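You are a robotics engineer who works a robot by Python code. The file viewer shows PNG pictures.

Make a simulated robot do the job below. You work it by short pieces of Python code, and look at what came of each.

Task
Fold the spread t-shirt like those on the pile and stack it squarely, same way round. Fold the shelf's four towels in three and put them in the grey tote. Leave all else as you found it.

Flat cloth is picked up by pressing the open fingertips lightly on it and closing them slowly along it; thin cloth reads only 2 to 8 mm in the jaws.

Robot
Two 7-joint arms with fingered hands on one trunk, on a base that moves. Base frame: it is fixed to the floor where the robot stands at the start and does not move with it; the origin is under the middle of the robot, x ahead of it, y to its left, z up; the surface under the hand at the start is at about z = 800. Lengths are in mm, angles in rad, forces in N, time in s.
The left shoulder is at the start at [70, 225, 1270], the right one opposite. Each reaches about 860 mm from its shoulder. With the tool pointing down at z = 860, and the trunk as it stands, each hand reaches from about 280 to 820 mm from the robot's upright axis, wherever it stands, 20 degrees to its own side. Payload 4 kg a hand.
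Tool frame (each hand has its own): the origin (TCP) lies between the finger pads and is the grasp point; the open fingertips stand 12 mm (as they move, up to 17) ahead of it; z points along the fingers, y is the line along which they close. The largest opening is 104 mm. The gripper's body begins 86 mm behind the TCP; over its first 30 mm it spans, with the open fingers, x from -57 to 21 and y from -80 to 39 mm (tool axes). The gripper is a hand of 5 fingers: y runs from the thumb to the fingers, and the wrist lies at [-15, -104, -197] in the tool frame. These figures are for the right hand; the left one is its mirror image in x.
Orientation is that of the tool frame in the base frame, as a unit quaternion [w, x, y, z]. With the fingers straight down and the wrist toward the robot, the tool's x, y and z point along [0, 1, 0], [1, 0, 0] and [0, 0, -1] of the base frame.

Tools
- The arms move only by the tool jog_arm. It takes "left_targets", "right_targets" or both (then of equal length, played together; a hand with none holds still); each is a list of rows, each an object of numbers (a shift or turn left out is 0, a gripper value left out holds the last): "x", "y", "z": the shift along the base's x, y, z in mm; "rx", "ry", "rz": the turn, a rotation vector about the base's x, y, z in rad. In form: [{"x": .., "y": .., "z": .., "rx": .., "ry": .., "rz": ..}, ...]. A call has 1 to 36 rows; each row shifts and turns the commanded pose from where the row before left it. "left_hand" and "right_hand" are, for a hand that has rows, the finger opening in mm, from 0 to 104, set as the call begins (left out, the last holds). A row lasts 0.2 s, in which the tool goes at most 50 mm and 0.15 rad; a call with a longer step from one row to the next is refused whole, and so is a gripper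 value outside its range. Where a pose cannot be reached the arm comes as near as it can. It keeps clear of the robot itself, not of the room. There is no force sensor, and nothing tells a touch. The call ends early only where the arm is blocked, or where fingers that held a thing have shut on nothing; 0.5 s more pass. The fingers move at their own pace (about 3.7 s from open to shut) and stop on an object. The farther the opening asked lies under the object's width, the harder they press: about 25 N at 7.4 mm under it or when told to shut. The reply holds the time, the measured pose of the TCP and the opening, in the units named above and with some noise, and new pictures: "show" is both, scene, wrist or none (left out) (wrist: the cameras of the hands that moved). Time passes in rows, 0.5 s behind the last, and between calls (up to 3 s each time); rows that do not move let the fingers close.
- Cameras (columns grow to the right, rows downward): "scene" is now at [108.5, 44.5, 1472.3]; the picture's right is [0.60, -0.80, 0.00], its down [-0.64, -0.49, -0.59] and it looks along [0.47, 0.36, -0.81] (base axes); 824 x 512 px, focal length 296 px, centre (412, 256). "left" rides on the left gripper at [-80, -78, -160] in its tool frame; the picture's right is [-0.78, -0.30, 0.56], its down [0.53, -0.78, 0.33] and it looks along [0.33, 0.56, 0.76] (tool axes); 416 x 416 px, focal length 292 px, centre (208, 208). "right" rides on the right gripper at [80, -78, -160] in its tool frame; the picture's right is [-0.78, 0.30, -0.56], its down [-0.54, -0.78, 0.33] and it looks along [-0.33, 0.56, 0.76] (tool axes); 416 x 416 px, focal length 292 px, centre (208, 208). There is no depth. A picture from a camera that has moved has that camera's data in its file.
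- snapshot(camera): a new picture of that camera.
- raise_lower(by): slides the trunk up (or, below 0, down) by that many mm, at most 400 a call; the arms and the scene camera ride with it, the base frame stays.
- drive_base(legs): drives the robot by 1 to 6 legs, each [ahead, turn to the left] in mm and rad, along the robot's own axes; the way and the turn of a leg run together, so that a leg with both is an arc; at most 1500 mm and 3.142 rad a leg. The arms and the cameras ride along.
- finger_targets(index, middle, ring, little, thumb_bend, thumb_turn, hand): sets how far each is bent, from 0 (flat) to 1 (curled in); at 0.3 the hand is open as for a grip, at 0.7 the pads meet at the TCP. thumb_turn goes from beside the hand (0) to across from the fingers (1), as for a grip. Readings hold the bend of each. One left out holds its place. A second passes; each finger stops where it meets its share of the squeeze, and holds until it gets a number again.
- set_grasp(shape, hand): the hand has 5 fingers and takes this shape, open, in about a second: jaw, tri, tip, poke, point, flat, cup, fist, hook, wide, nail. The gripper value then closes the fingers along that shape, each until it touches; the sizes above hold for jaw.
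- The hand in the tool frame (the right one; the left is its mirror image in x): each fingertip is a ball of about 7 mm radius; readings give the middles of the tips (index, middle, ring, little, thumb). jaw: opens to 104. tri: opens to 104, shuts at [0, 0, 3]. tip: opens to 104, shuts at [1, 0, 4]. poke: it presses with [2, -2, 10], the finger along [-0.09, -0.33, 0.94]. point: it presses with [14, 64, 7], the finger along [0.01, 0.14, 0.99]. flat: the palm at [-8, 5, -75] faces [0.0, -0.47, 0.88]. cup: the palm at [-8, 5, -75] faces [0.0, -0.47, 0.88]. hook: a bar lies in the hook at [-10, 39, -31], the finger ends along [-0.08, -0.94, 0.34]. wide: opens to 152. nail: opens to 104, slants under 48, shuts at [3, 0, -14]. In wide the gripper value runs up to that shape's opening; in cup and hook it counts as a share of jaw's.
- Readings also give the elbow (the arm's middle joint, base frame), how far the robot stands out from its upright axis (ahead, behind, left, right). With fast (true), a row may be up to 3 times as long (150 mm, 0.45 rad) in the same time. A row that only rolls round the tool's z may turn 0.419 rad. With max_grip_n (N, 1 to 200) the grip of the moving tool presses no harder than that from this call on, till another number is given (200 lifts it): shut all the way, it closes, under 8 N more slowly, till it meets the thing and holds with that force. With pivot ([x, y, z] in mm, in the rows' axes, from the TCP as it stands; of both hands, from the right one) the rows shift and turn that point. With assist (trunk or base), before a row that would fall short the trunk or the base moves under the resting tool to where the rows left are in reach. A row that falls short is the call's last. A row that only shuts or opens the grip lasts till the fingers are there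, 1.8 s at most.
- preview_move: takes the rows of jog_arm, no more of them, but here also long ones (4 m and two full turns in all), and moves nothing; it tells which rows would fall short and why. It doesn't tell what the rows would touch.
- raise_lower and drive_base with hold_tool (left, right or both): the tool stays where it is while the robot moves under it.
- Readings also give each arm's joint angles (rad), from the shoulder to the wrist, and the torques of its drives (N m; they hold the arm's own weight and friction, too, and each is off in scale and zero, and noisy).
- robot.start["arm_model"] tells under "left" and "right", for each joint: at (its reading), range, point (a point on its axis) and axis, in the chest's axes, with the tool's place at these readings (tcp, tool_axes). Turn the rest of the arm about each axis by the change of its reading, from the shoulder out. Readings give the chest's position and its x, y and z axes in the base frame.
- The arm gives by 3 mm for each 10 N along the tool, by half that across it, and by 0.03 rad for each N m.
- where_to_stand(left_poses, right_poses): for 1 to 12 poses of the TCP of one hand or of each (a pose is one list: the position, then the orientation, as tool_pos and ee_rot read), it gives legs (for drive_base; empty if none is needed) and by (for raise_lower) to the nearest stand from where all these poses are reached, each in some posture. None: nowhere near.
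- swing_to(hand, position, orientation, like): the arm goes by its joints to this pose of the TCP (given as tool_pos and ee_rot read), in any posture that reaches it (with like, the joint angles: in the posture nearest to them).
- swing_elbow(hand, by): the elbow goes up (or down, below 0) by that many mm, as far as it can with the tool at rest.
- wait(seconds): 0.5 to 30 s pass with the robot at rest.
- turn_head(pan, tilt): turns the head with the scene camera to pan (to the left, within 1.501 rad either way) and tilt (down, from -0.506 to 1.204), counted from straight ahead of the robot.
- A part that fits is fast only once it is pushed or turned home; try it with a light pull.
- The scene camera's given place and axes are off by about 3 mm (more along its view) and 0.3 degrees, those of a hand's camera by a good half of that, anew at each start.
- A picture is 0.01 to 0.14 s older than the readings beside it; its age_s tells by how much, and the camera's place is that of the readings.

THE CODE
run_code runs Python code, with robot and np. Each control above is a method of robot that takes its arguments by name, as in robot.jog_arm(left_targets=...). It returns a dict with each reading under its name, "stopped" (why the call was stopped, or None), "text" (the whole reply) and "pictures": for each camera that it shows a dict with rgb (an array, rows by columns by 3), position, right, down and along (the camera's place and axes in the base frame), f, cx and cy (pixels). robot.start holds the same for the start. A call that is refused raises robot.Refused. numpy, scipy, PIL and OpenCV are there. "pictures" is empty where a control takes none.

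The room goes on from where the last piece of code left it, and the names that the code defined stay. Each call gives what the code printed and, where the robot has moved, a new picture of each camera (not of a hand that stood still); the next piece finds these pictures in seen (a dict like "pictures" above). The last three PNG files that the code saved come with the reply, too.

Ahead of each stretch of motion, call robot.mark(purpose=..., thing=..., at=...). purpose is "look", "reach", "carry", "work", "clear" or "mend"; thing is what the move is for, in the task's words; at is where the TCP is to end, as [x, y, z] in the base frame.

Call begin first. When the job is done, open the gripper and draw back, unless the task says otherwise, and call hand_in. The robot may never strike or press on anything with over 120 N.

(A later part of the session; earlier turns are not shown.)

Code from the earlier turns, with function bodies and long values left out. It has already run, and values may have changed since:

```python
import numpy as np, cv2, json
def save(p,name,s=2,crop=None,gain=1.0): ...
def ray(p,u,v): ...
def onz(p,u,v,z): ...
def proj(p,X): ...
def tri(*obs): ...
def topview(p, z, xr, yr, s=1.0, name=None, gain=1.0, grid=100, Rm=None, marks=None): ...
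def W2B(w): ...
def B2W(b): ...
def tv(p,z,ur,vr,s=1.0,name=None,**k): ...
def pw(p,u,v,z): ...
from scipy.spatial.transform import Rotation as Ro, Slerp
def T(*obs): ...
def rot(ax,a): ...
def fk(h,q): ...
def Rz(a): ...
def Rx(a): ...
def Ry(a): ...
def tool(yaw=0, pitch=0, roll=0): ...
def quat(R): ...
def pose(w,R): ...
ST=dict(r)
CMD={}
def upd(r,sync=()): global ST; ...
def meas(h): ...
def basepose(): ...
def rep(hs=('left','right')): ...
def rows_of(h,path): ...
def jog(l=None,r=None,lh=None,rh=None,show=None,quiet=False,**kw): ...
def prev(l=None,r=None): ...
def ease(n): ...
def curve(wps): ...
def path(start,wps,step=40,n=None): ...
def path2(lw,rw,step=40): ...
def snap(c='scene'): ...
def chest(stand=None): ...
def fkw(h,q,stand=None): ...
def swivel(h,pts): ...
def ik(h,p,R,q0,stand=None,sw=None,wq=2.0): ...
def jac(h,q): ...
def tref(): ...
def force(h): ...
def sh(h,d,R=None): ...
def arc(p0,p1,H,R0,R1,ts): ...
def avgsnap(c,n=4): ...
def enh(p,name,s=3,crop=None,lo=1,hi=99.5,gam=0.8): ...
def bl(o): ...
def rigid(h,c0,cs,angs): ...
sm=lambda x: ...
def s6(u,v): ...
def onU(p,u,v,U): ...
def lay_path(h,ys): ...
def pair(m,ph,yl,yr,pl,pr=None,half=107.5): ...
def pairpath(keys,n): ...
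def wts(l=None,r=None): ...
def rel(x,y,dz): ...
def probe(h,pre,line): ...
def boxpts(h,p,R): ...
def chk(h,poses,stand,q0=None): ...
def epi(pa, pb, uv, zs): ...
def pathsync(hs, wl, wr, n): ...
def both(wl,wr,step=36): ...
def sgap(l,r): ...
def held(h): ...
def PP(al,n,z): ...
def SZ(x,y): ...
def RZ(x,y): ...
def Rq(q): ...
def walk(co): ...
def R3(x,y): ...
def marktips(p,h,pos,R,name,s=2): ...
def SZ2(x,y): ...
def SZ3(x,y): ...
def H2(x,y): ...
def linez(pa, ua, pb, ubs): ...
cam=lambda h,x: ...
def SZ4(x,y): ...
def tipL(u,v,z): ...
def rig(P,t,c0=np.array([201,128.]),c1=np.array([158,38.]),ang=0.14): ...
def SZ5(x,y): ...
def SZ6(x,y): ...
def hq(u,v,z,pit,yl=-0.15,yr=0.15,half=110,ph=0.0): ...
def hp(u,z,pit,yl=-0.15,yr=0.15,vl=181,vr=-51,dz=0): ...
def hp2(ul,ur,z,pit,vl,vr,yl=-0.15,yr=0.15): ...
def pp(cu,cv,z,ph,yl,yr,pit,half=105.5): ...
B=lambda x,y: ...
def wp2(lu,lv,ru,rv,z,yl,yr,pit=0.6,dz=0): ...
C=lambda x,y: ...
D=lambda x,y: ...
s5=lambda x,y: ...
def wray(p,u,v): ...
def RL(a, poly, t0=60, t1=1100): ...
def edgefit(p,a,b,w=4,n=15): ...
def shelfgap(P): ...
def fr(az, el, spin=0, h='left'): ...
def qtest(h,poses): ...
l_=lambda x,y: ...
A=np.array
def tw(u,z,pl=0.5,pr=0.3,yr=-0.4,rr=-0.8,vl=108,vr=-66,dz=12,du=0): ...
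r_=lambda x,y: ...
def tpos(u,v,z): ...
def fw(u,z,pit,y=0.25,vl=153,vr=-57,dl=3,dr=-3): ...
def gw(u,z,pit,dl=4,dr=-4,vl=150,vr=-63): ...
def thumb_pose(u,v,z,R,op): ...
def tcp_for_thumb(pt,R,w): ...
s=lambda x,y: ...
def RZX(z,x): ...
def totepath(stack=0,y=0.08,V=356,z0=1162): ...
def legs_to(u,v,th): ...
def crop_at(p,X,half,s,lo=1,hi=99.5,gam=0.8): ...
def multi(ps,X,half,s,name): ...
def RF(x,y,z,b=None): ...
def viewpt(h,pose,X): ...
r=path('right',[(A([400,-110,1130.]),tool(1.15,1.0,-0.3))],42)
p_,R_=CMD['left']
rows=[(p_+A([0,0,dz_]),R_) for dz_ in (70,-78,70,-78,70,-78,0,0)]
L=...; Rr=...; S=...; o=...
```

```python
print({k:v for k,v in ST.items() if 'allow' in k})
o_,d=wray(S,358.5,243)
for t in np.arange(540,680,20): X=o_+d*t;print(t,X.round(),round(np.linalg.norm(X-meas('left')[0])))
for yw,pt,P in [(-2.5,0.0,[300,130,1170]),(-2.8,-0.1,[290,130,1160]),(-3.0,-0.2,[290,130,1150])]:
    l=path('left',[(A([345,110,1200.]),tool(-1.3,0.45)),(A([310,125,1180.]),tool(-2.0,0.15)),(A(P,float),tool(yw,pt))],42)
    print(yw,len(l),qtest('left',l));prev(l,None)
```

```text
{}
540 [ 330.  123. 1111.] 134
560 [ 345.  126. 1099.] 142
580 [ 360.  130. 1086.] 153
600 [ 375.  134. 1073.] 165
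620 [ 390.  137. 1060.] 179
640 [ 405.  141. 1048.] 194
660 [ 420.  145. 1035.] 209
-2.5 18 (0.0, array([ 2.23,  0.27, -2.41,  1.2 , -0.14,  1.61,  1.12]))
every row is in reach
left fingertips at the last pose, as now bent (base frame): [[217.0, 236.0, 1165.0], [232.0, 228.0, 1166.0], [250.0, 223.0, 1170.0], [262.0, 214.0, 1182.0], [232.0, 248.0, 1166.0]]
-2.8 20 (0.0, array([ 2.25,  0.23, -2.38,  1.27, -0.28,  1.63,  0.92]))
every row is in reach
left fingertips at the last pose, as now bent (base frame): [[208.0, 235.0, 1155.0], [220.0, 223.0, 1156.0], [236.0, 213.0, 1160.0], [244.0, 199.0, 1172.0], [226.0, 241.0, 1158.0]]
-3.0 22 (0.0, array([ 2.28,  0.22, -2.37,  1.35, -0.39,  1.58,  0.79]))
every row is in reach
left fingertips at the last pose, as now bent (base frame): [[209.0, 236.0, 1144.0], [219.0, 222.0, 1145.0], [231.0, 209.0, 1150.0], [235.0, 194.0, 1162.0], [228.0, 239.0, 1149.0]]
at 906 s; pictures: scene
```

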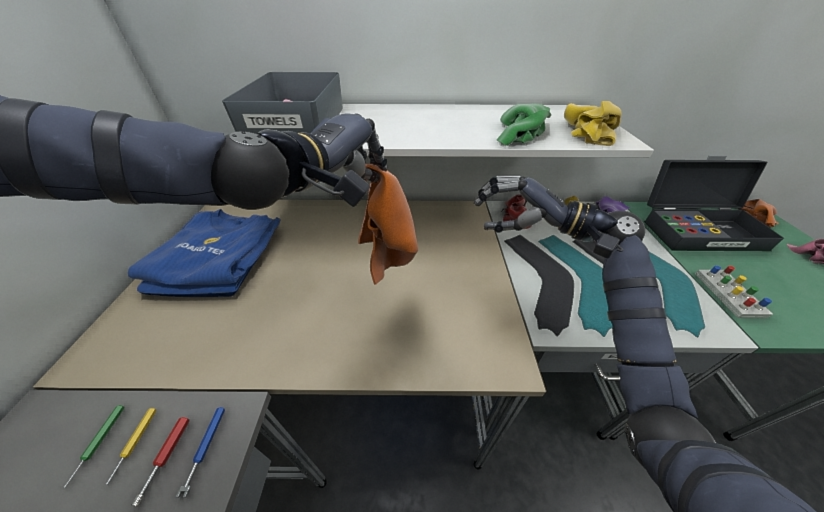

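```python
robot.mark(purpose='reach',thing='orange towel',at=list(W2B([340,50,1010])))
lw=[(A([345,110,1215.]),tool(-1.3,0.45)),(A([310,125,1200.]),tool(-2.1,0.15)),(A([290,120,1195.]),tool(-3.0,-0.1))]
rw=[(A([350,-80,1020.]),fr(1.5,0.1,0,'right'))]
l,r=both(lw,rw,42)
print(len(l),qtest('left',l),qtest('right',r),min(np.linalg.norm(cam('left',a)-cam('right',b_)) for a,b_ in zip(l,r)).round())
o=prev(l,r)
if 'every row' in o['text']:
    jog(l,r,rh=40)
    o=robot.wait(seconds=2);upd(o)
    S=snap('scene');L=snap('left');Rr=snap('right');save(S,'s.png',4,(280,140,560,400));enh(L,'l.png',2);enh(Rr,'r.png',2,gam=0.7)
```

```text
Traceback (most recent call last):
  File "code330", line 4, in <module>
    l,r=both(lw,rw,42)
        ~~~~^^^^^^^^^^
  File "code108", line 19, in both
    a,b=pathsync(None,wl,wr,n);ok=True
        ~~~~~~~~^^^^^^^^^^^^^^
  File "code108", line 10, in pathsync
    seg=[max(np.linalg.norm(A[i+1][0]-A[i][0]),np.linalg.norm(B[i+1][0]-B[i][0]),333*Ro.from_matrix(A[i+1][1]@A[i][1].T).magnitude(),333*Ro.from_matrix(B[i+1][1]@B[i][1].T).magnitude(),1e-3) for i in range(len(A)-1)]
                                                              ~^^^^^
IndexError: list index out of range
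at 906 s; pictures: none, as the robot has not moved
```

```python
def both2(lw,rw,step=40):
    n=max(len(path('left',lw,step)),len(path('right',rw,step)))
    return path('left',lw,step,n),path('right',rw,step,n)
def camgap(l,r): return round(min(np.linalg.norm(cam('left',a)-cam('right',b_)) for a,b_ in zip(l,r)))
l,r=both2(lw,rw,42)
print(len(l),qtest('left',l),qtest('right',r),camgap(l,r))
o=prev(l,r)
if 'every row' in o['text']:
    jog(l,r,rh=40)
    o=robot.wait(seconds=2);upd(o)
    S=snap('scene');L=snap('left');Rr=snap('right');save(S,'s.png',4,(280,140,560,400));enh(L,'l.png',2);enh(Rr,'r.png',2,gam=0.7)
```

```text
22 (0.0, array([ 2.27,  0.17, -2.33,  1.17, -0.31,  1.79,  0.79])) (0.0, array([ 0.17,  0.35, -0.08,  1.8 ,  1.46, -0.79,  0.53])) 365
every row is in reach
left fingertips at the last pose, as now bent (base frame): [[213.0, 227.0, 1190.0], [222.0, 213.0, 1191.0], [235.0, 200.0, 1195.0], [240.0, 185.0, 1207.0], [231.0, 230.0, 1192.0]]
right fingertips at the last pose, as now bent (base frame): [[375.0, 75.0, 1024.0], [375.0, 72.0, 1007.0], [377.0, 68.0, 990.0], [384.0, 56.0, 978.0], [329.0, 57.0, 1018.0]]
t 911.6 stop None base [-2.0697e+02  2.2360e+01  1.0000e-02] chest z 1239.0
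  left [ 289.8  119.8 1195. ] err [-0.2 -0.2 -0. ] [-0.002 -0.002  0.002] w 0.0 elb [ 136.  317. 1409.] q [ 2.15  0.25 -2.08  1.18 -0.49  1.84  0.94] tq [16.   0.2  4.8 -3.4  0.5  0.4 -0. ]
  right [ 350.5  -79.6 1017.9] err [ 0.5  0.4 -2.1] [ 0.     0.003 -0.002] w 40.5 elb [ -63. -316.  937.] q [ 0.17  0.36 -0.09  1.79  1.46 -0.78  0.53] tq [ 8.2  3.2  3.7  4.5  0.4  0.8 -0.1]
at 914 s; pictures: scene, right, left, s.png, l.png, r.png
```

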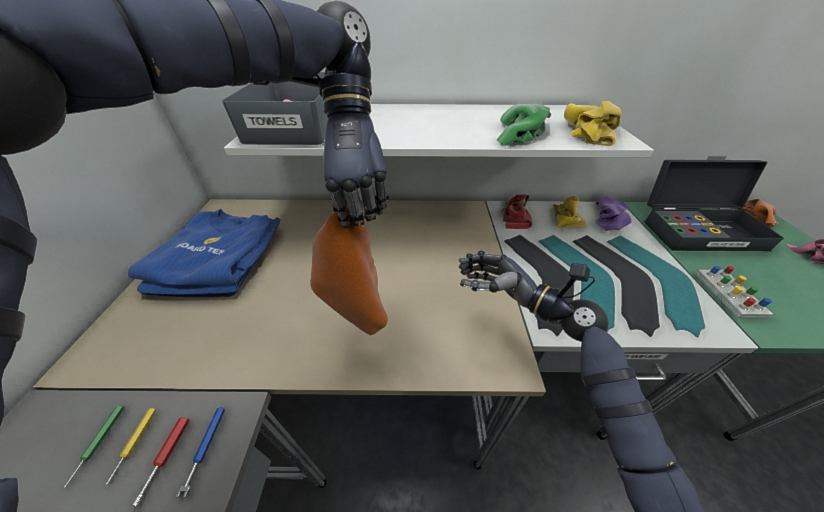

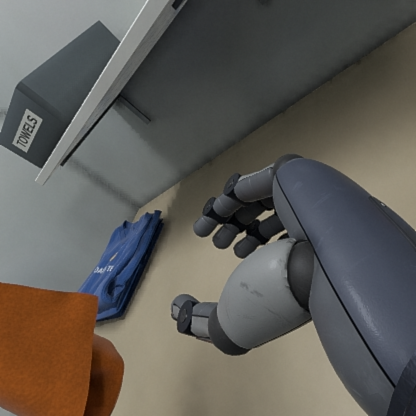

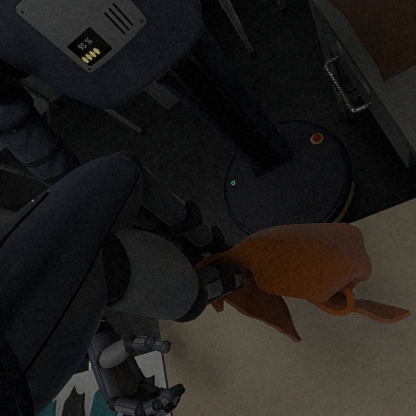

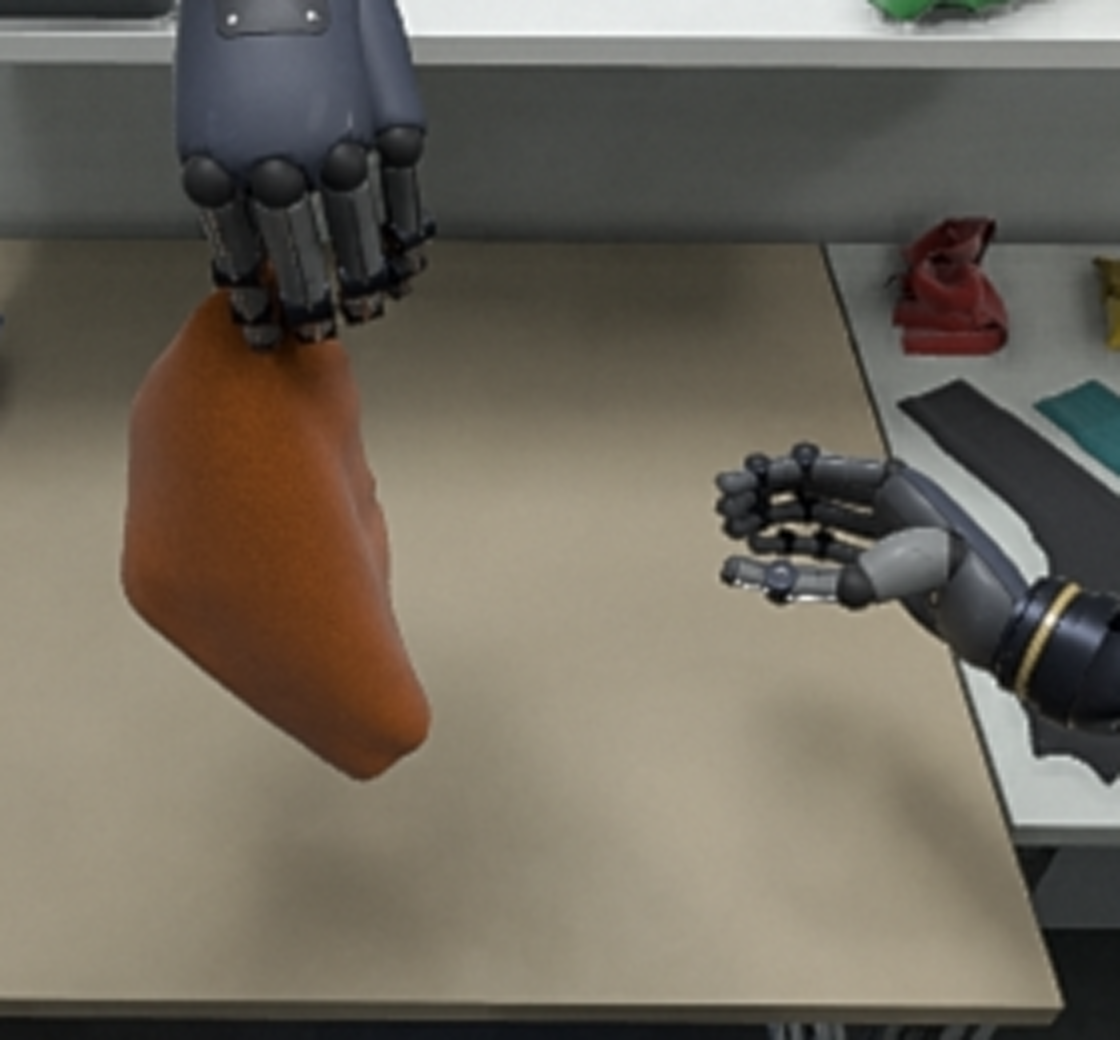

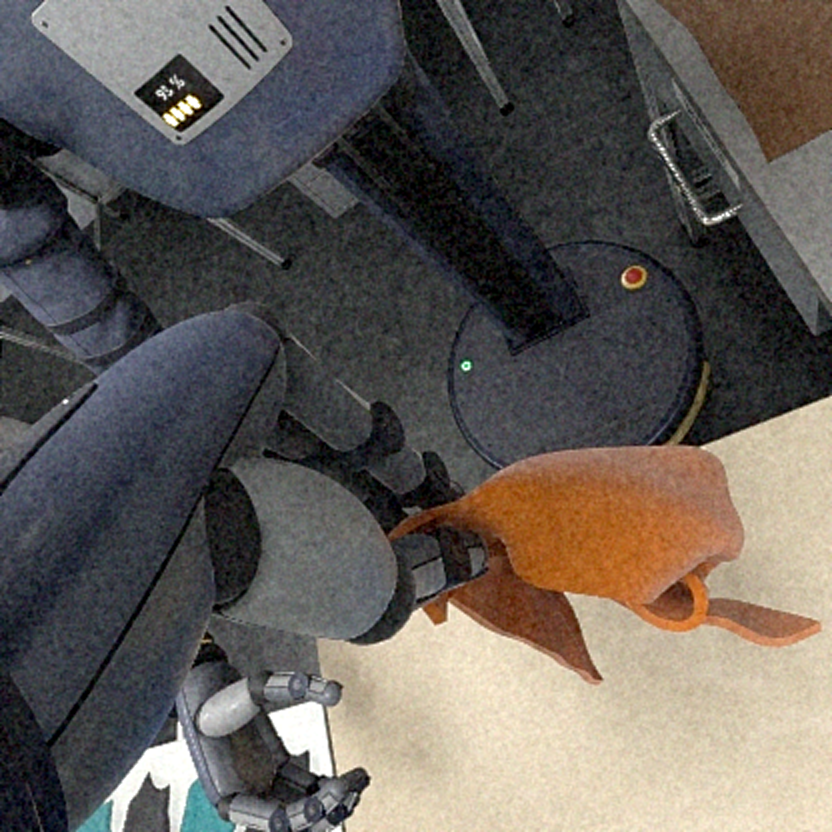

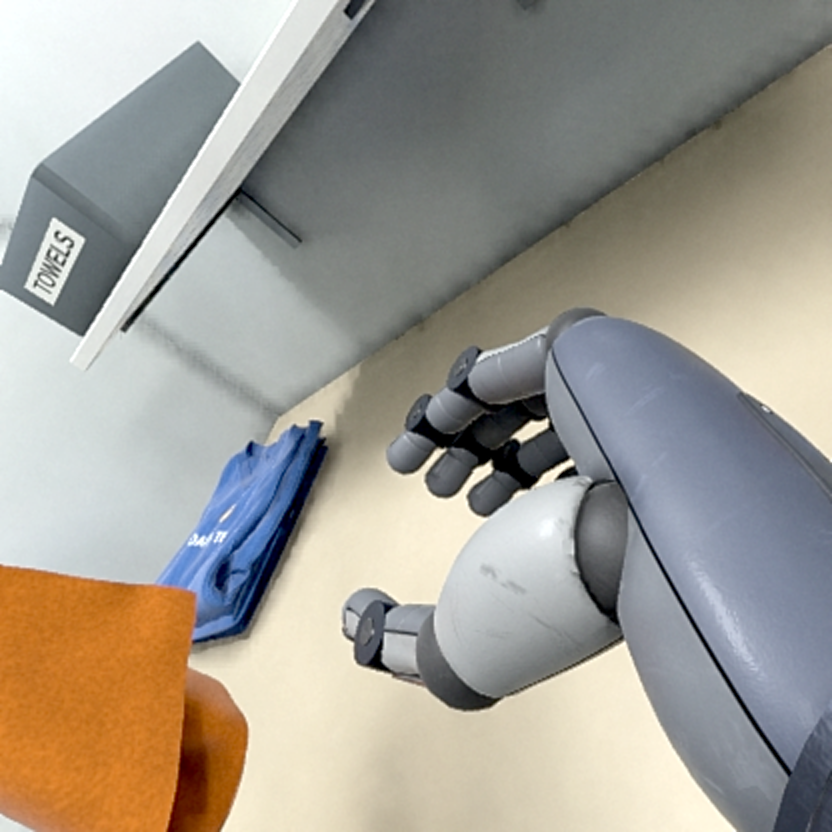

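```python
L=snap('left');Rr=snap('right')
enh(L,'l.png',5,(200,240,416,380));enh(Rr,'r.png',5,(0,250,160,416),gam=0.7)
```

```text
at 914 s; pictures: l.png, r.png
```

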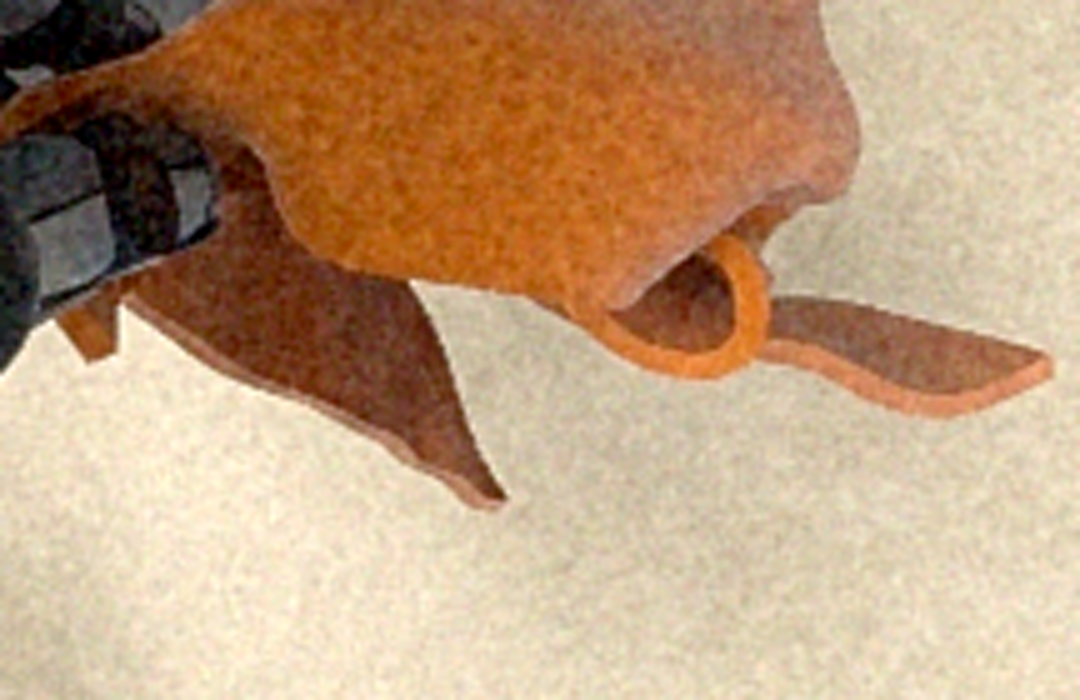

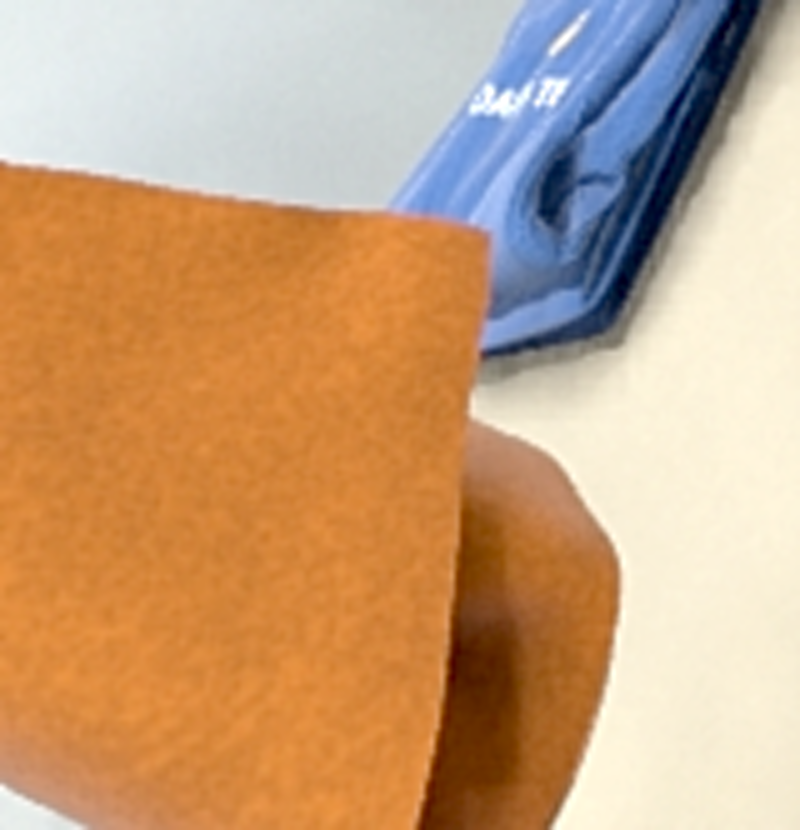

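```python
C,e=T((L,300.5,340.5),(Rr,97.5,296));print(C,e,np.linalg.norm(C-meas('left')[0]))
sL=[(L,200+x/5,240+y/5) for x,y in [(500,503),(400,450),(300,400),(200,350),(125,303)]]
lL=[(L,200+x/5,240+y/5) for x,y in [(505,497),(475,440),(448,360),(410,283)]]
for q in [(70,292.5),(40,288),(5,282.5)]: print('short',RL((Rr,*q),sL,100,400))
for q in [(95,325),(92,360),(88,395)]: print('long',RL((Rr,*q),lL,100,400))
```

```text
[ 352.3  104.1 1015.5] [0.0, 0.0] 190.54131799609755
short (array([ 343.,  102., 1044.]), 0.1)
short (array([ 334.,  101., 1071.]), 0.1)
short (array([ 326.,  101., 1099.]), 0.0)
long (array([ 324.,  100., 1005.]), 0.2)
long (array([294.,  95., 994.]), 6.5)
long (array([267.,  93., 984.]), 27.4)
at 914 s; pictures: none, as the robot has not moved
```

```python
lw=[(A([250,60,1200.]),tool(-3.6,-0.2))]
rw=[(A([345,-55,1020.]),fr(2.3,0.0,0,'right'))]
l,r=both2(lw,rw,30)
print(len(l),qtest('left',l),qtest('right',r),camgap(l,r))
o=prev(l,r)
if 'every row' in o['text']:
    jog(l,r)
    o=robot.wait(seconds=2.5);upd(o)
    S=snap('scene');L=snap('left');Rr=snap('right');save(S,'s.png',4,(280,140,560,400));enh(L,'l.png',4,(160,200,416,416));enh(Rr,'r.png',2,gam=0.7)
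```

```text
9 (0.0, array([ 2.2 ,  0.14, -1.95,  1.35, -0.65,  1.86,  0.61])) (0.0, array([ 0.7 ,  0.26, -0.24,  0.96,  1.92, -1.61,  0.05])) 440
every row is in reach
left fingertips at the last pose, as now bent (base frame): [[203.0, 160.0, 1194.0], [206.0, 140.0, 1198.0], [206.0, 124.0, 1200.0], [200.0, 110.0, 1212.0], [220.0, 158.0, 1199.0]]
right fingertips at the last pose, as now bent (base frame): [[347.0, 110.0, 1024.0], [348.0, 109.0, 1007.0], [351.0, 108.0, 990.0], [363.0, 105.0, 976.0], [324.0, 59.0, 1018.0]]
t 916.9 stop None base [-2.0697e+02  2.2360e+01  1.0000e-02] chest z 1238.5
  left [ 248.9   60.4 1200. ] err [-1.1  0.4  0. ] [-0.    -0.001  0.001] w 0.0 elb [ 130.  280. 1429.] q [ 2.21  0.14 -1.95  1.35 -0.64  1.85  0.61] tq [15.   2.8  5.1 -3.3  0.3  0.5 -0. ]
  right [ 344.8  -55.2 1018.3] err [-0.2 -0.2 -1.7] [-0.001  0.001 -0.001] w 40.5 elb [  87. -282. 1008.] q [ 0.7   0.27 -0.26  0.96  1.94 -1.6   0.05] tq [12.3  1.8  3.6  4.4  0.8  0.1 -0.1]
at 920 s; pictures: scene, right, left, s.png, l.png, r.png
```

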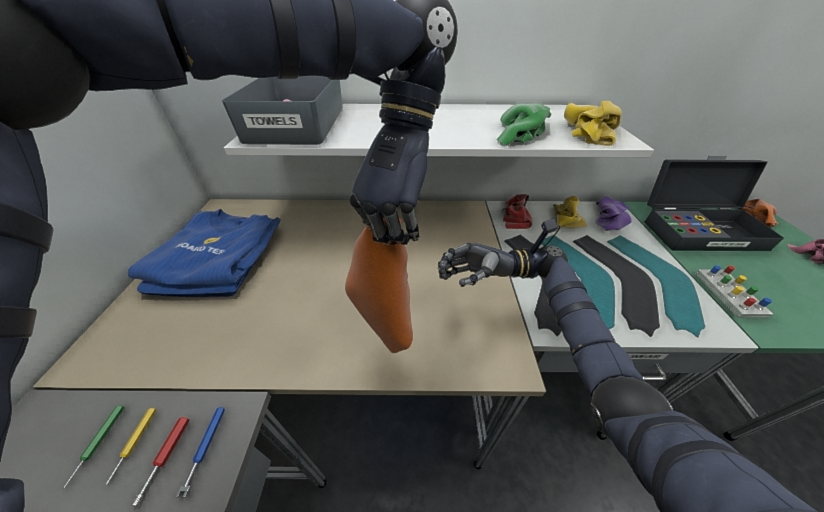

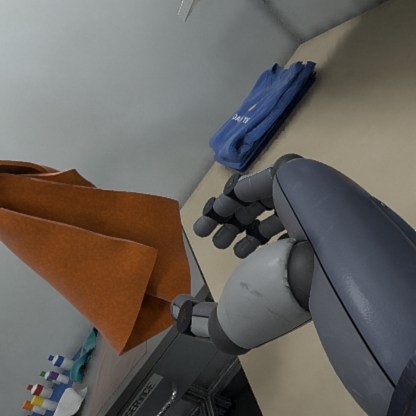

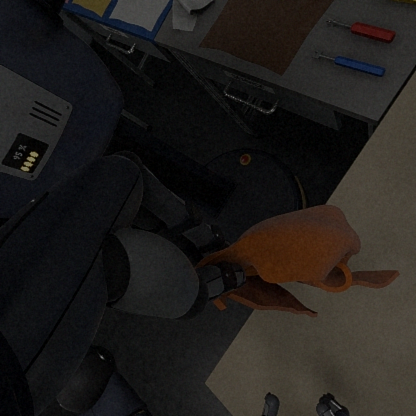

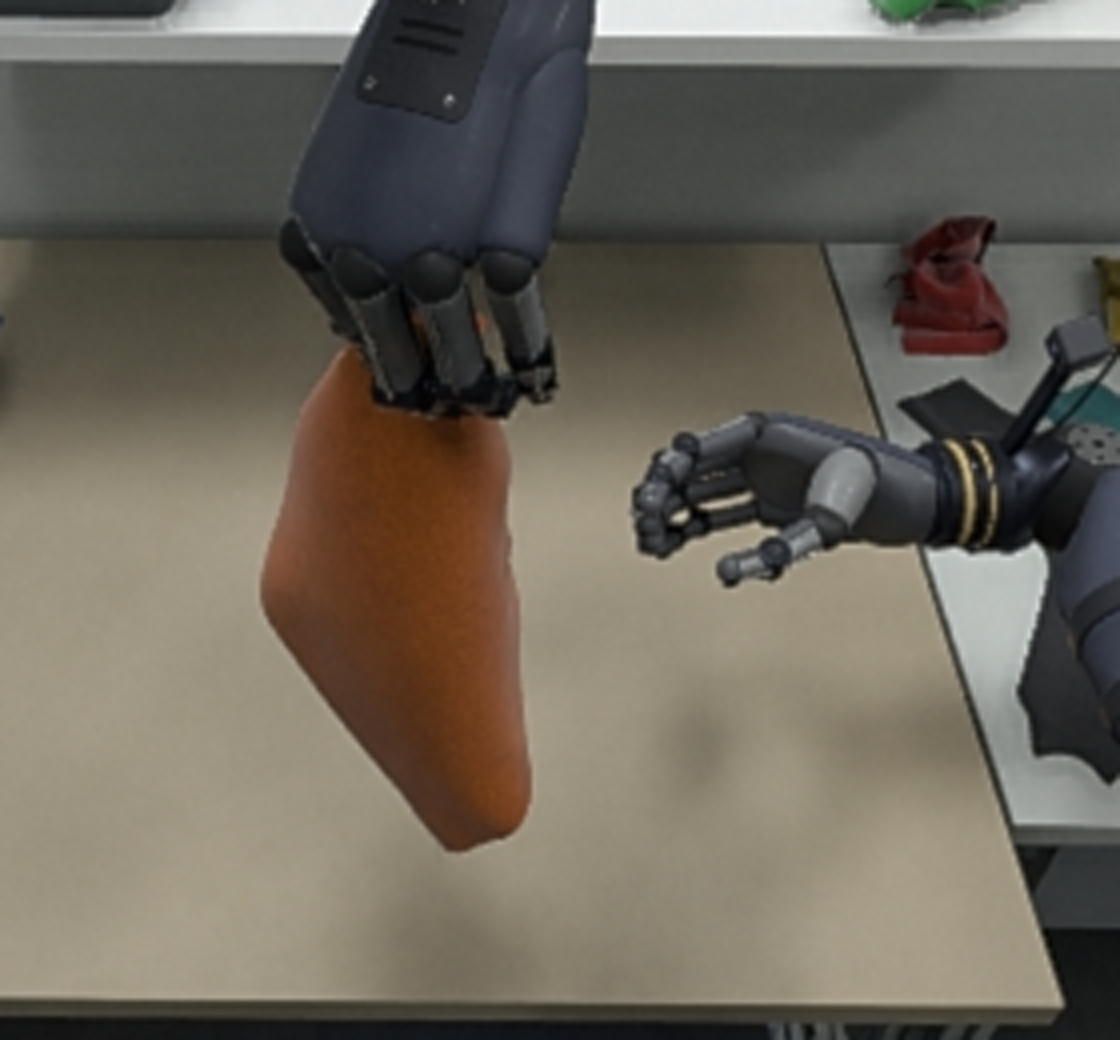

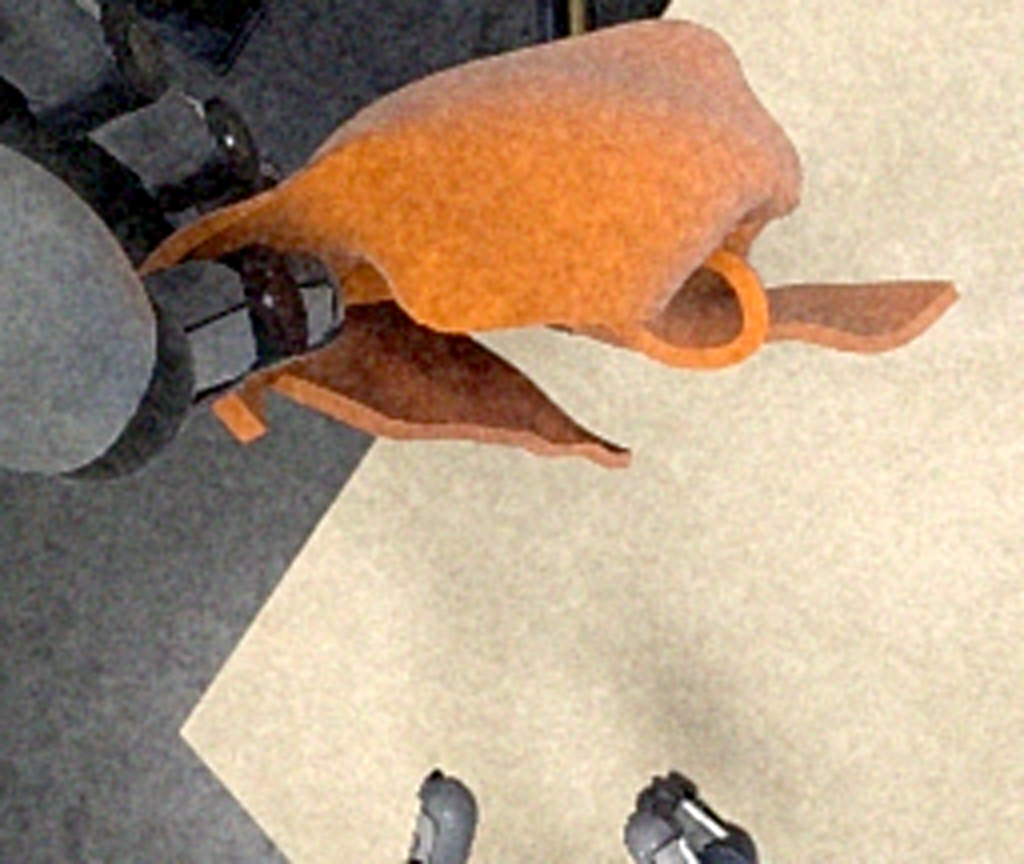

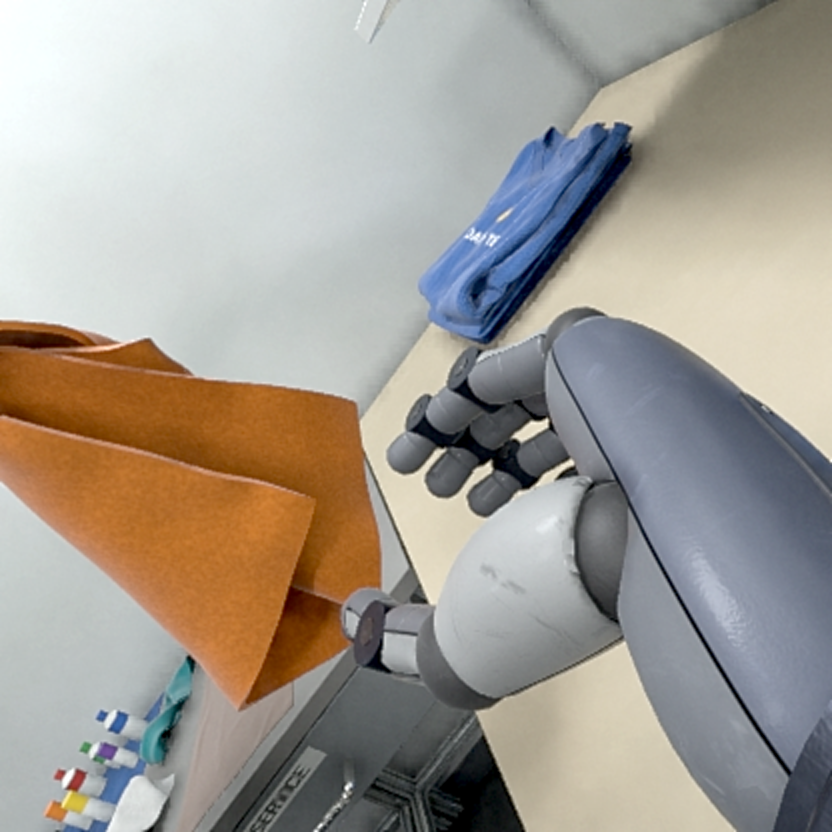

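```python
C,e=T((L,317,314.5),(Rr,157,248.5));print(C,e,np.linalg.norm(C-meas('left')[0]))
sL=[(L,160+x/4,200+y/4) for x,y in [(628,458),(540,447),(470,433),(390,430),(275,380)]]
lL=[(L,160+x/4,200+y/4) for x,y in [(628,452),(560,412),(515,370),(470,335)]]
P1=[RL((Rr,*q),sL,100,400) for q in [(130,242),(100,234),(60,223)]]
P2=[RL((Rr,*q),lL,100,400) for q in [(152,270),(145,295),(135,322)]]
print(P1,P2)
print('other corner',T((L,398.5,273),(Rr,177.5,200.5)))
```

```text
[ 306.3   37.1 1022.1] [0.7, 0.7] 188.11688718492482
[(array([ 299.,   37., 1047.]), 0.1), (array([ 292.,   37., 1073.]), 0.2), (array([ 282.,   38., 1107.]), 0.1)] [(array([ 287.,   34., 1014.]), 0.1), (array([ 262.,   33., 1005.]), 0.0), (array([ 237.,   25., 1000.]), 11.0)]
other corner (array([ 344.2,  120.8, 1012.5]), [0.7, 0.7])
at 920 s; pictures: none, as the robot has not moved
```

```python
Rg=fr(2.6,0.1,0,'right');G=A([280,36,1035.])
r=path('right',[(A([338,5,1028.]),fr(2.5,0.07,0,'right')),(A([318,36,1034.]),Rg),(G,Rg)],22)
print(len(r),qtest('right',r))
o=prev(None,r)
if 'every row' in o['text']:
    jog(None,r,rh=44)
    L=snap('left');Rr=snap('right');enh(L,'l.png',4,(160,200,416,416));enh(Rr,'r.png',4,(90,150,320,380),gam=0.7)
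```

```text
9 (0.0, array([ 0.73,  0.14, -0.41,  1.09,  1.88, -1.67,  0.1 ]))
every row is in reach
right fingertips at the last pose, as now bent (base frame): [[243.0, 169.0, 1039.0], [246.0, 169.0, 1022.0], [250.0, 168.0, 1005.0], [264.0, 169.0, 993.0], [237.0, 115.0, 1033.0]]
t 921.9 stop None base [-2.0697e+02  2.2360e+01  1.0000e-02] chest z 1239.3
  right [ 280.8   36.4 1033.1] err [ 0.8  0.4 -1.9] [ 0.001  0.002 -0.003] w 44.2 elb [ 103. -257. 1017.] q [ 0.76  0.21 -0.54  1.08  2.   -1.59  0.06] tq [12.3 -0.2  4.6  3.9  0.8  0.1 -0.2]
at 922 s; pictures: scene, right, l.png, r.png
```

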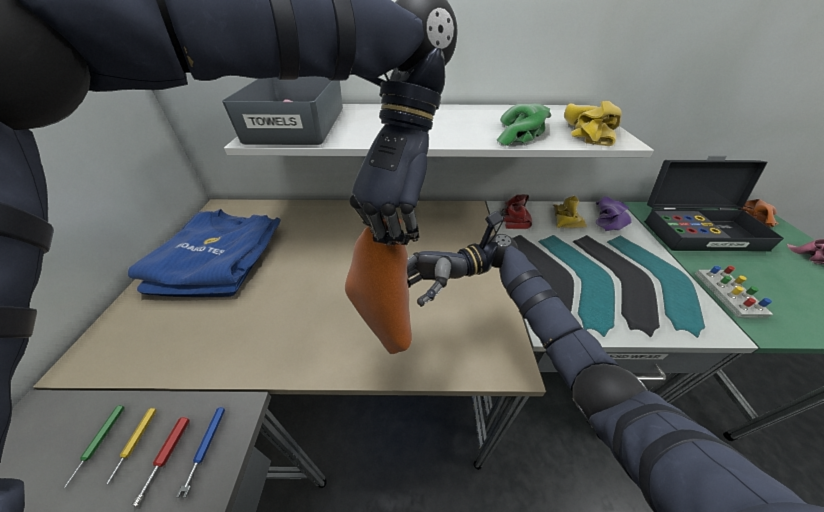

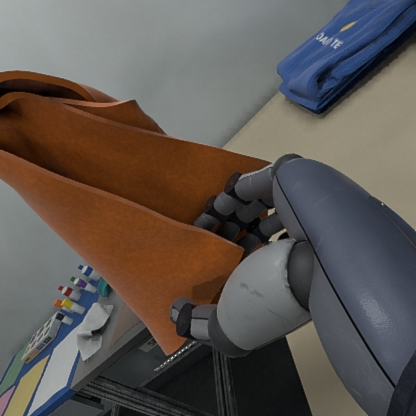

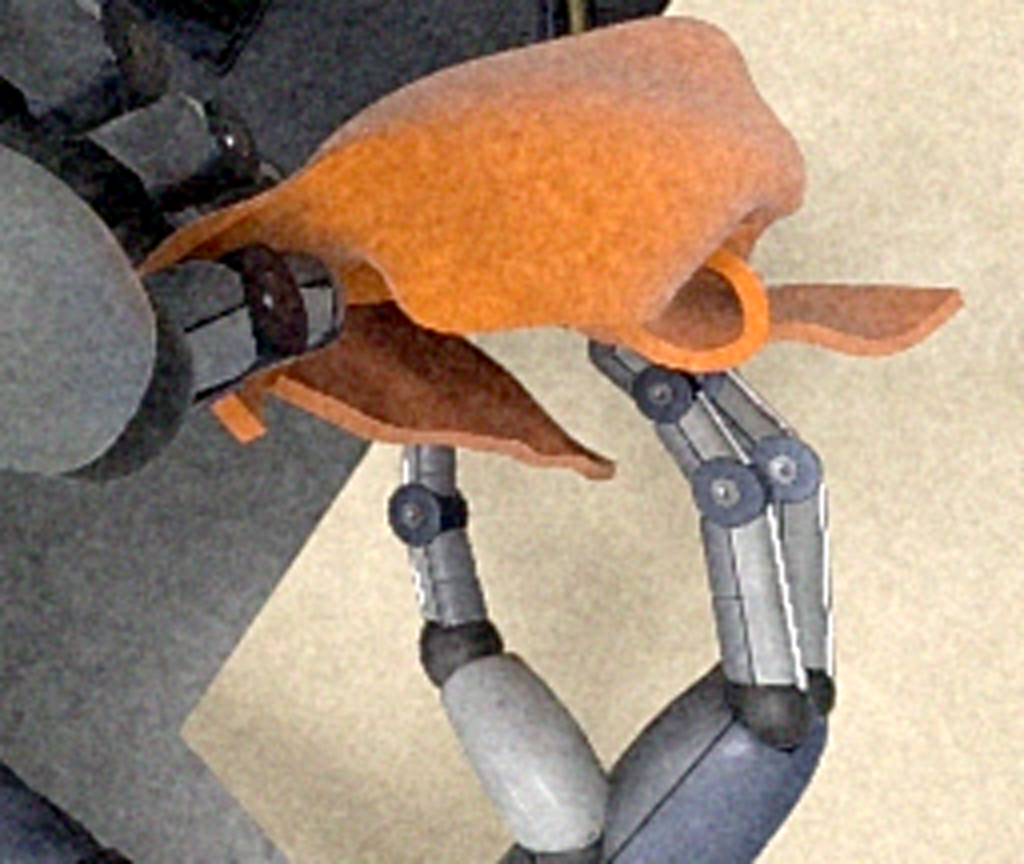

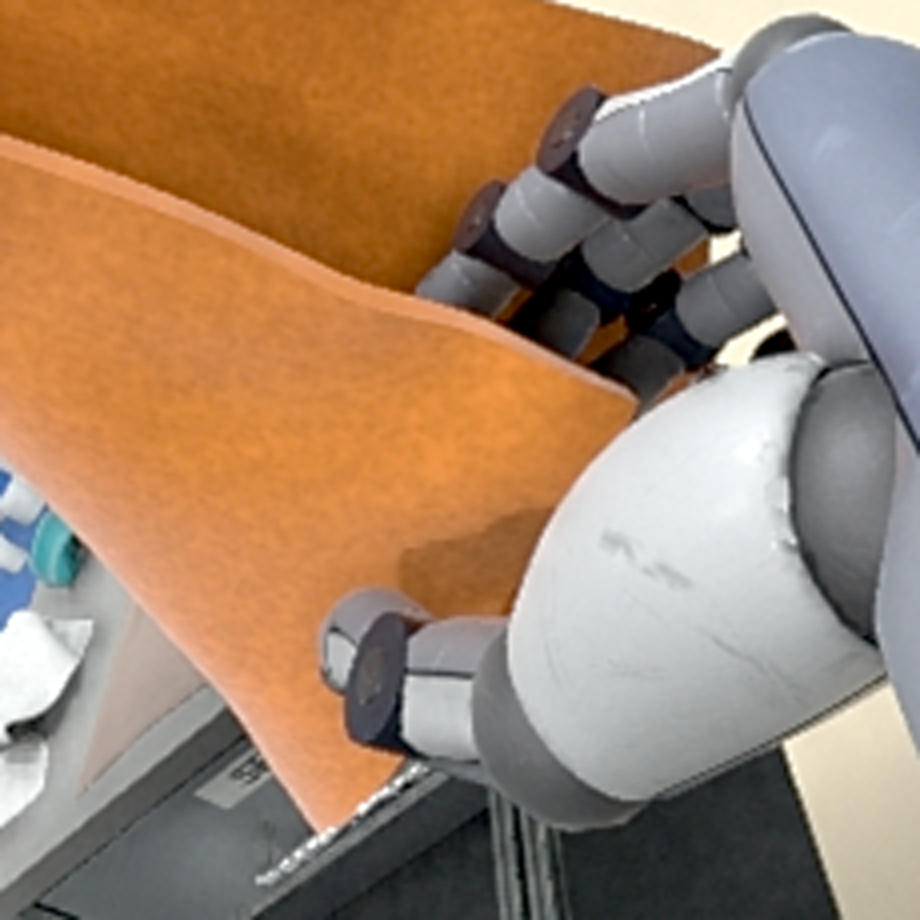

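```python
jog(None,[CMD['right']]*2,rh=0)
print(ST['right_fingertips'],held('right'))
lw=[(A([285,85,1205.]),tool(-2.8,-0.05)),(A([340,115,1205.]),tool(-2.0,0.2)),(A([400,140,1200.]),tool(-1.25,0.4))]
R0=CMD['right'][1];R1=tool(0.3,0.5)
from scipy.spatial.transform import Slerp as _Sl
def mixR(Ra,Rb,t): return _Sl([0,1],Ro.from_matrix([Ra,Rb]))([t]).as_matrix()[0]
rw=[(lw[0][0]+A([28,-80,-148]),mixR(R0,R1,0.33)),(lw[1][0]+A([15,-145,-92]),mixR(R0,R1,0.67)),(lw[2][0]+A([0,-176,0]),R1)]
l,r=both(lw,rw,40)
print(len(l),qtest('left',l),qtest('right',r),camgap(l,r),[round(np.linalg.norm(a[0]-b_[0])) for a,b_ in zip(l,r)])
o=prev(l,r)
if 'every row' in o['text'] and held('right'):
    robot.mark(purpose='work',thing='orange towel',at=list(W2B([400,-36,1200])))
    jog(l,r)
    o=robot.wait(seconds=1);upd(o);print(held('left'),held('right'))
    S=snap('scene');L=snap('left');Rr=snap('right');save(S,'s.png',4,(280,120,560,400));enh(L,'l.png',2);enh(Rr,'r.png',2,gam=0.7)
```

```text
t 927.6 stop None base [-2.0697e+02  2.2360e+01  1.0000e-02] chest z 1239.3
  right [ 280.5   35.6 1033.1] err [ 0.5 -0.4 -1.9] [ 0.001  0.002 -0.003] w 0.0 elb [ 103. -257. 1016.] q [ 0.76  0.21 -0.54  1.08  2.   -1.59  0.06] tq [12.6  0.   4.5  4.3  0.8  0.2 -0.1]
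[[6.6, 5.3, 5.7], [-9.6, 4.6, 4.1], [-28.6, -0.2, 0.9], [-43.3, 0.4, -11.7], [1.3, -7.8, 3.4]] True
19 (0.0, array([ 2.2 ,  0.67, -2.28,  1.42, -0.05,  0.77,  1.88])) (0.0, array([ 1.15,  0.47, -0.77,  1.99,  0.52, -1.46,  0.73])) 249 [170, 171, 171, 171, 171, 171, 171, 171, 171, 172, 172, 173, 172, 171, 170, 171, 172, 175, 176]
every row is in reach
left fingertips at the last pose, as now bent (base frame): [[313.0, 274.0, 1198.0], [322.0, 291.0, 1198.0], [334.0, 304.0, 1200.0], [343.0, 316.0, 1212.0], [301.0, 286.0, 1192.0]]
right fingertips at the last pose, as now bent (base frame): [[384.0, 132.0, 1197.0], [394.0, 115.0, 1196.0], [400.0, 101.0, 1198.0], [406.0, 86.0, 1209.0], [378.0, 120.0, 1192.0]]
t 932.8 stop None base [-2.0697e+02  2.2360e+01  1.0000e-02] chest z 1238.6
  left [ 398.7  139.6 1200.1] err [-1.3 -0.4  0.1] [-0.006  0.004 -0.001] w 0.0 elb [  84.  450. 1376.] q [ 2.16  0.7  -2.22  1.42 -0.12  0.78  1.93] tq [15.4 -0.7  5.3 -4.2  0.  -0.6 -0.1]
  right [ 400.2  -34.7 1199.2] err [ 0.2  1.3 -0.8] [-0.005  0.001 -0.003] w 0.0 elb [ 148. -337. 1134.] q [ 1.17  0.47 -0.79  1.98  0.52 -1.46  0.74] tq [12.3  1.9  7.4  0.6 -1.1  0.2 -0.2]
True True
at 934 s; pictures: scene, right, left, s.png, l.png, r.png
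```

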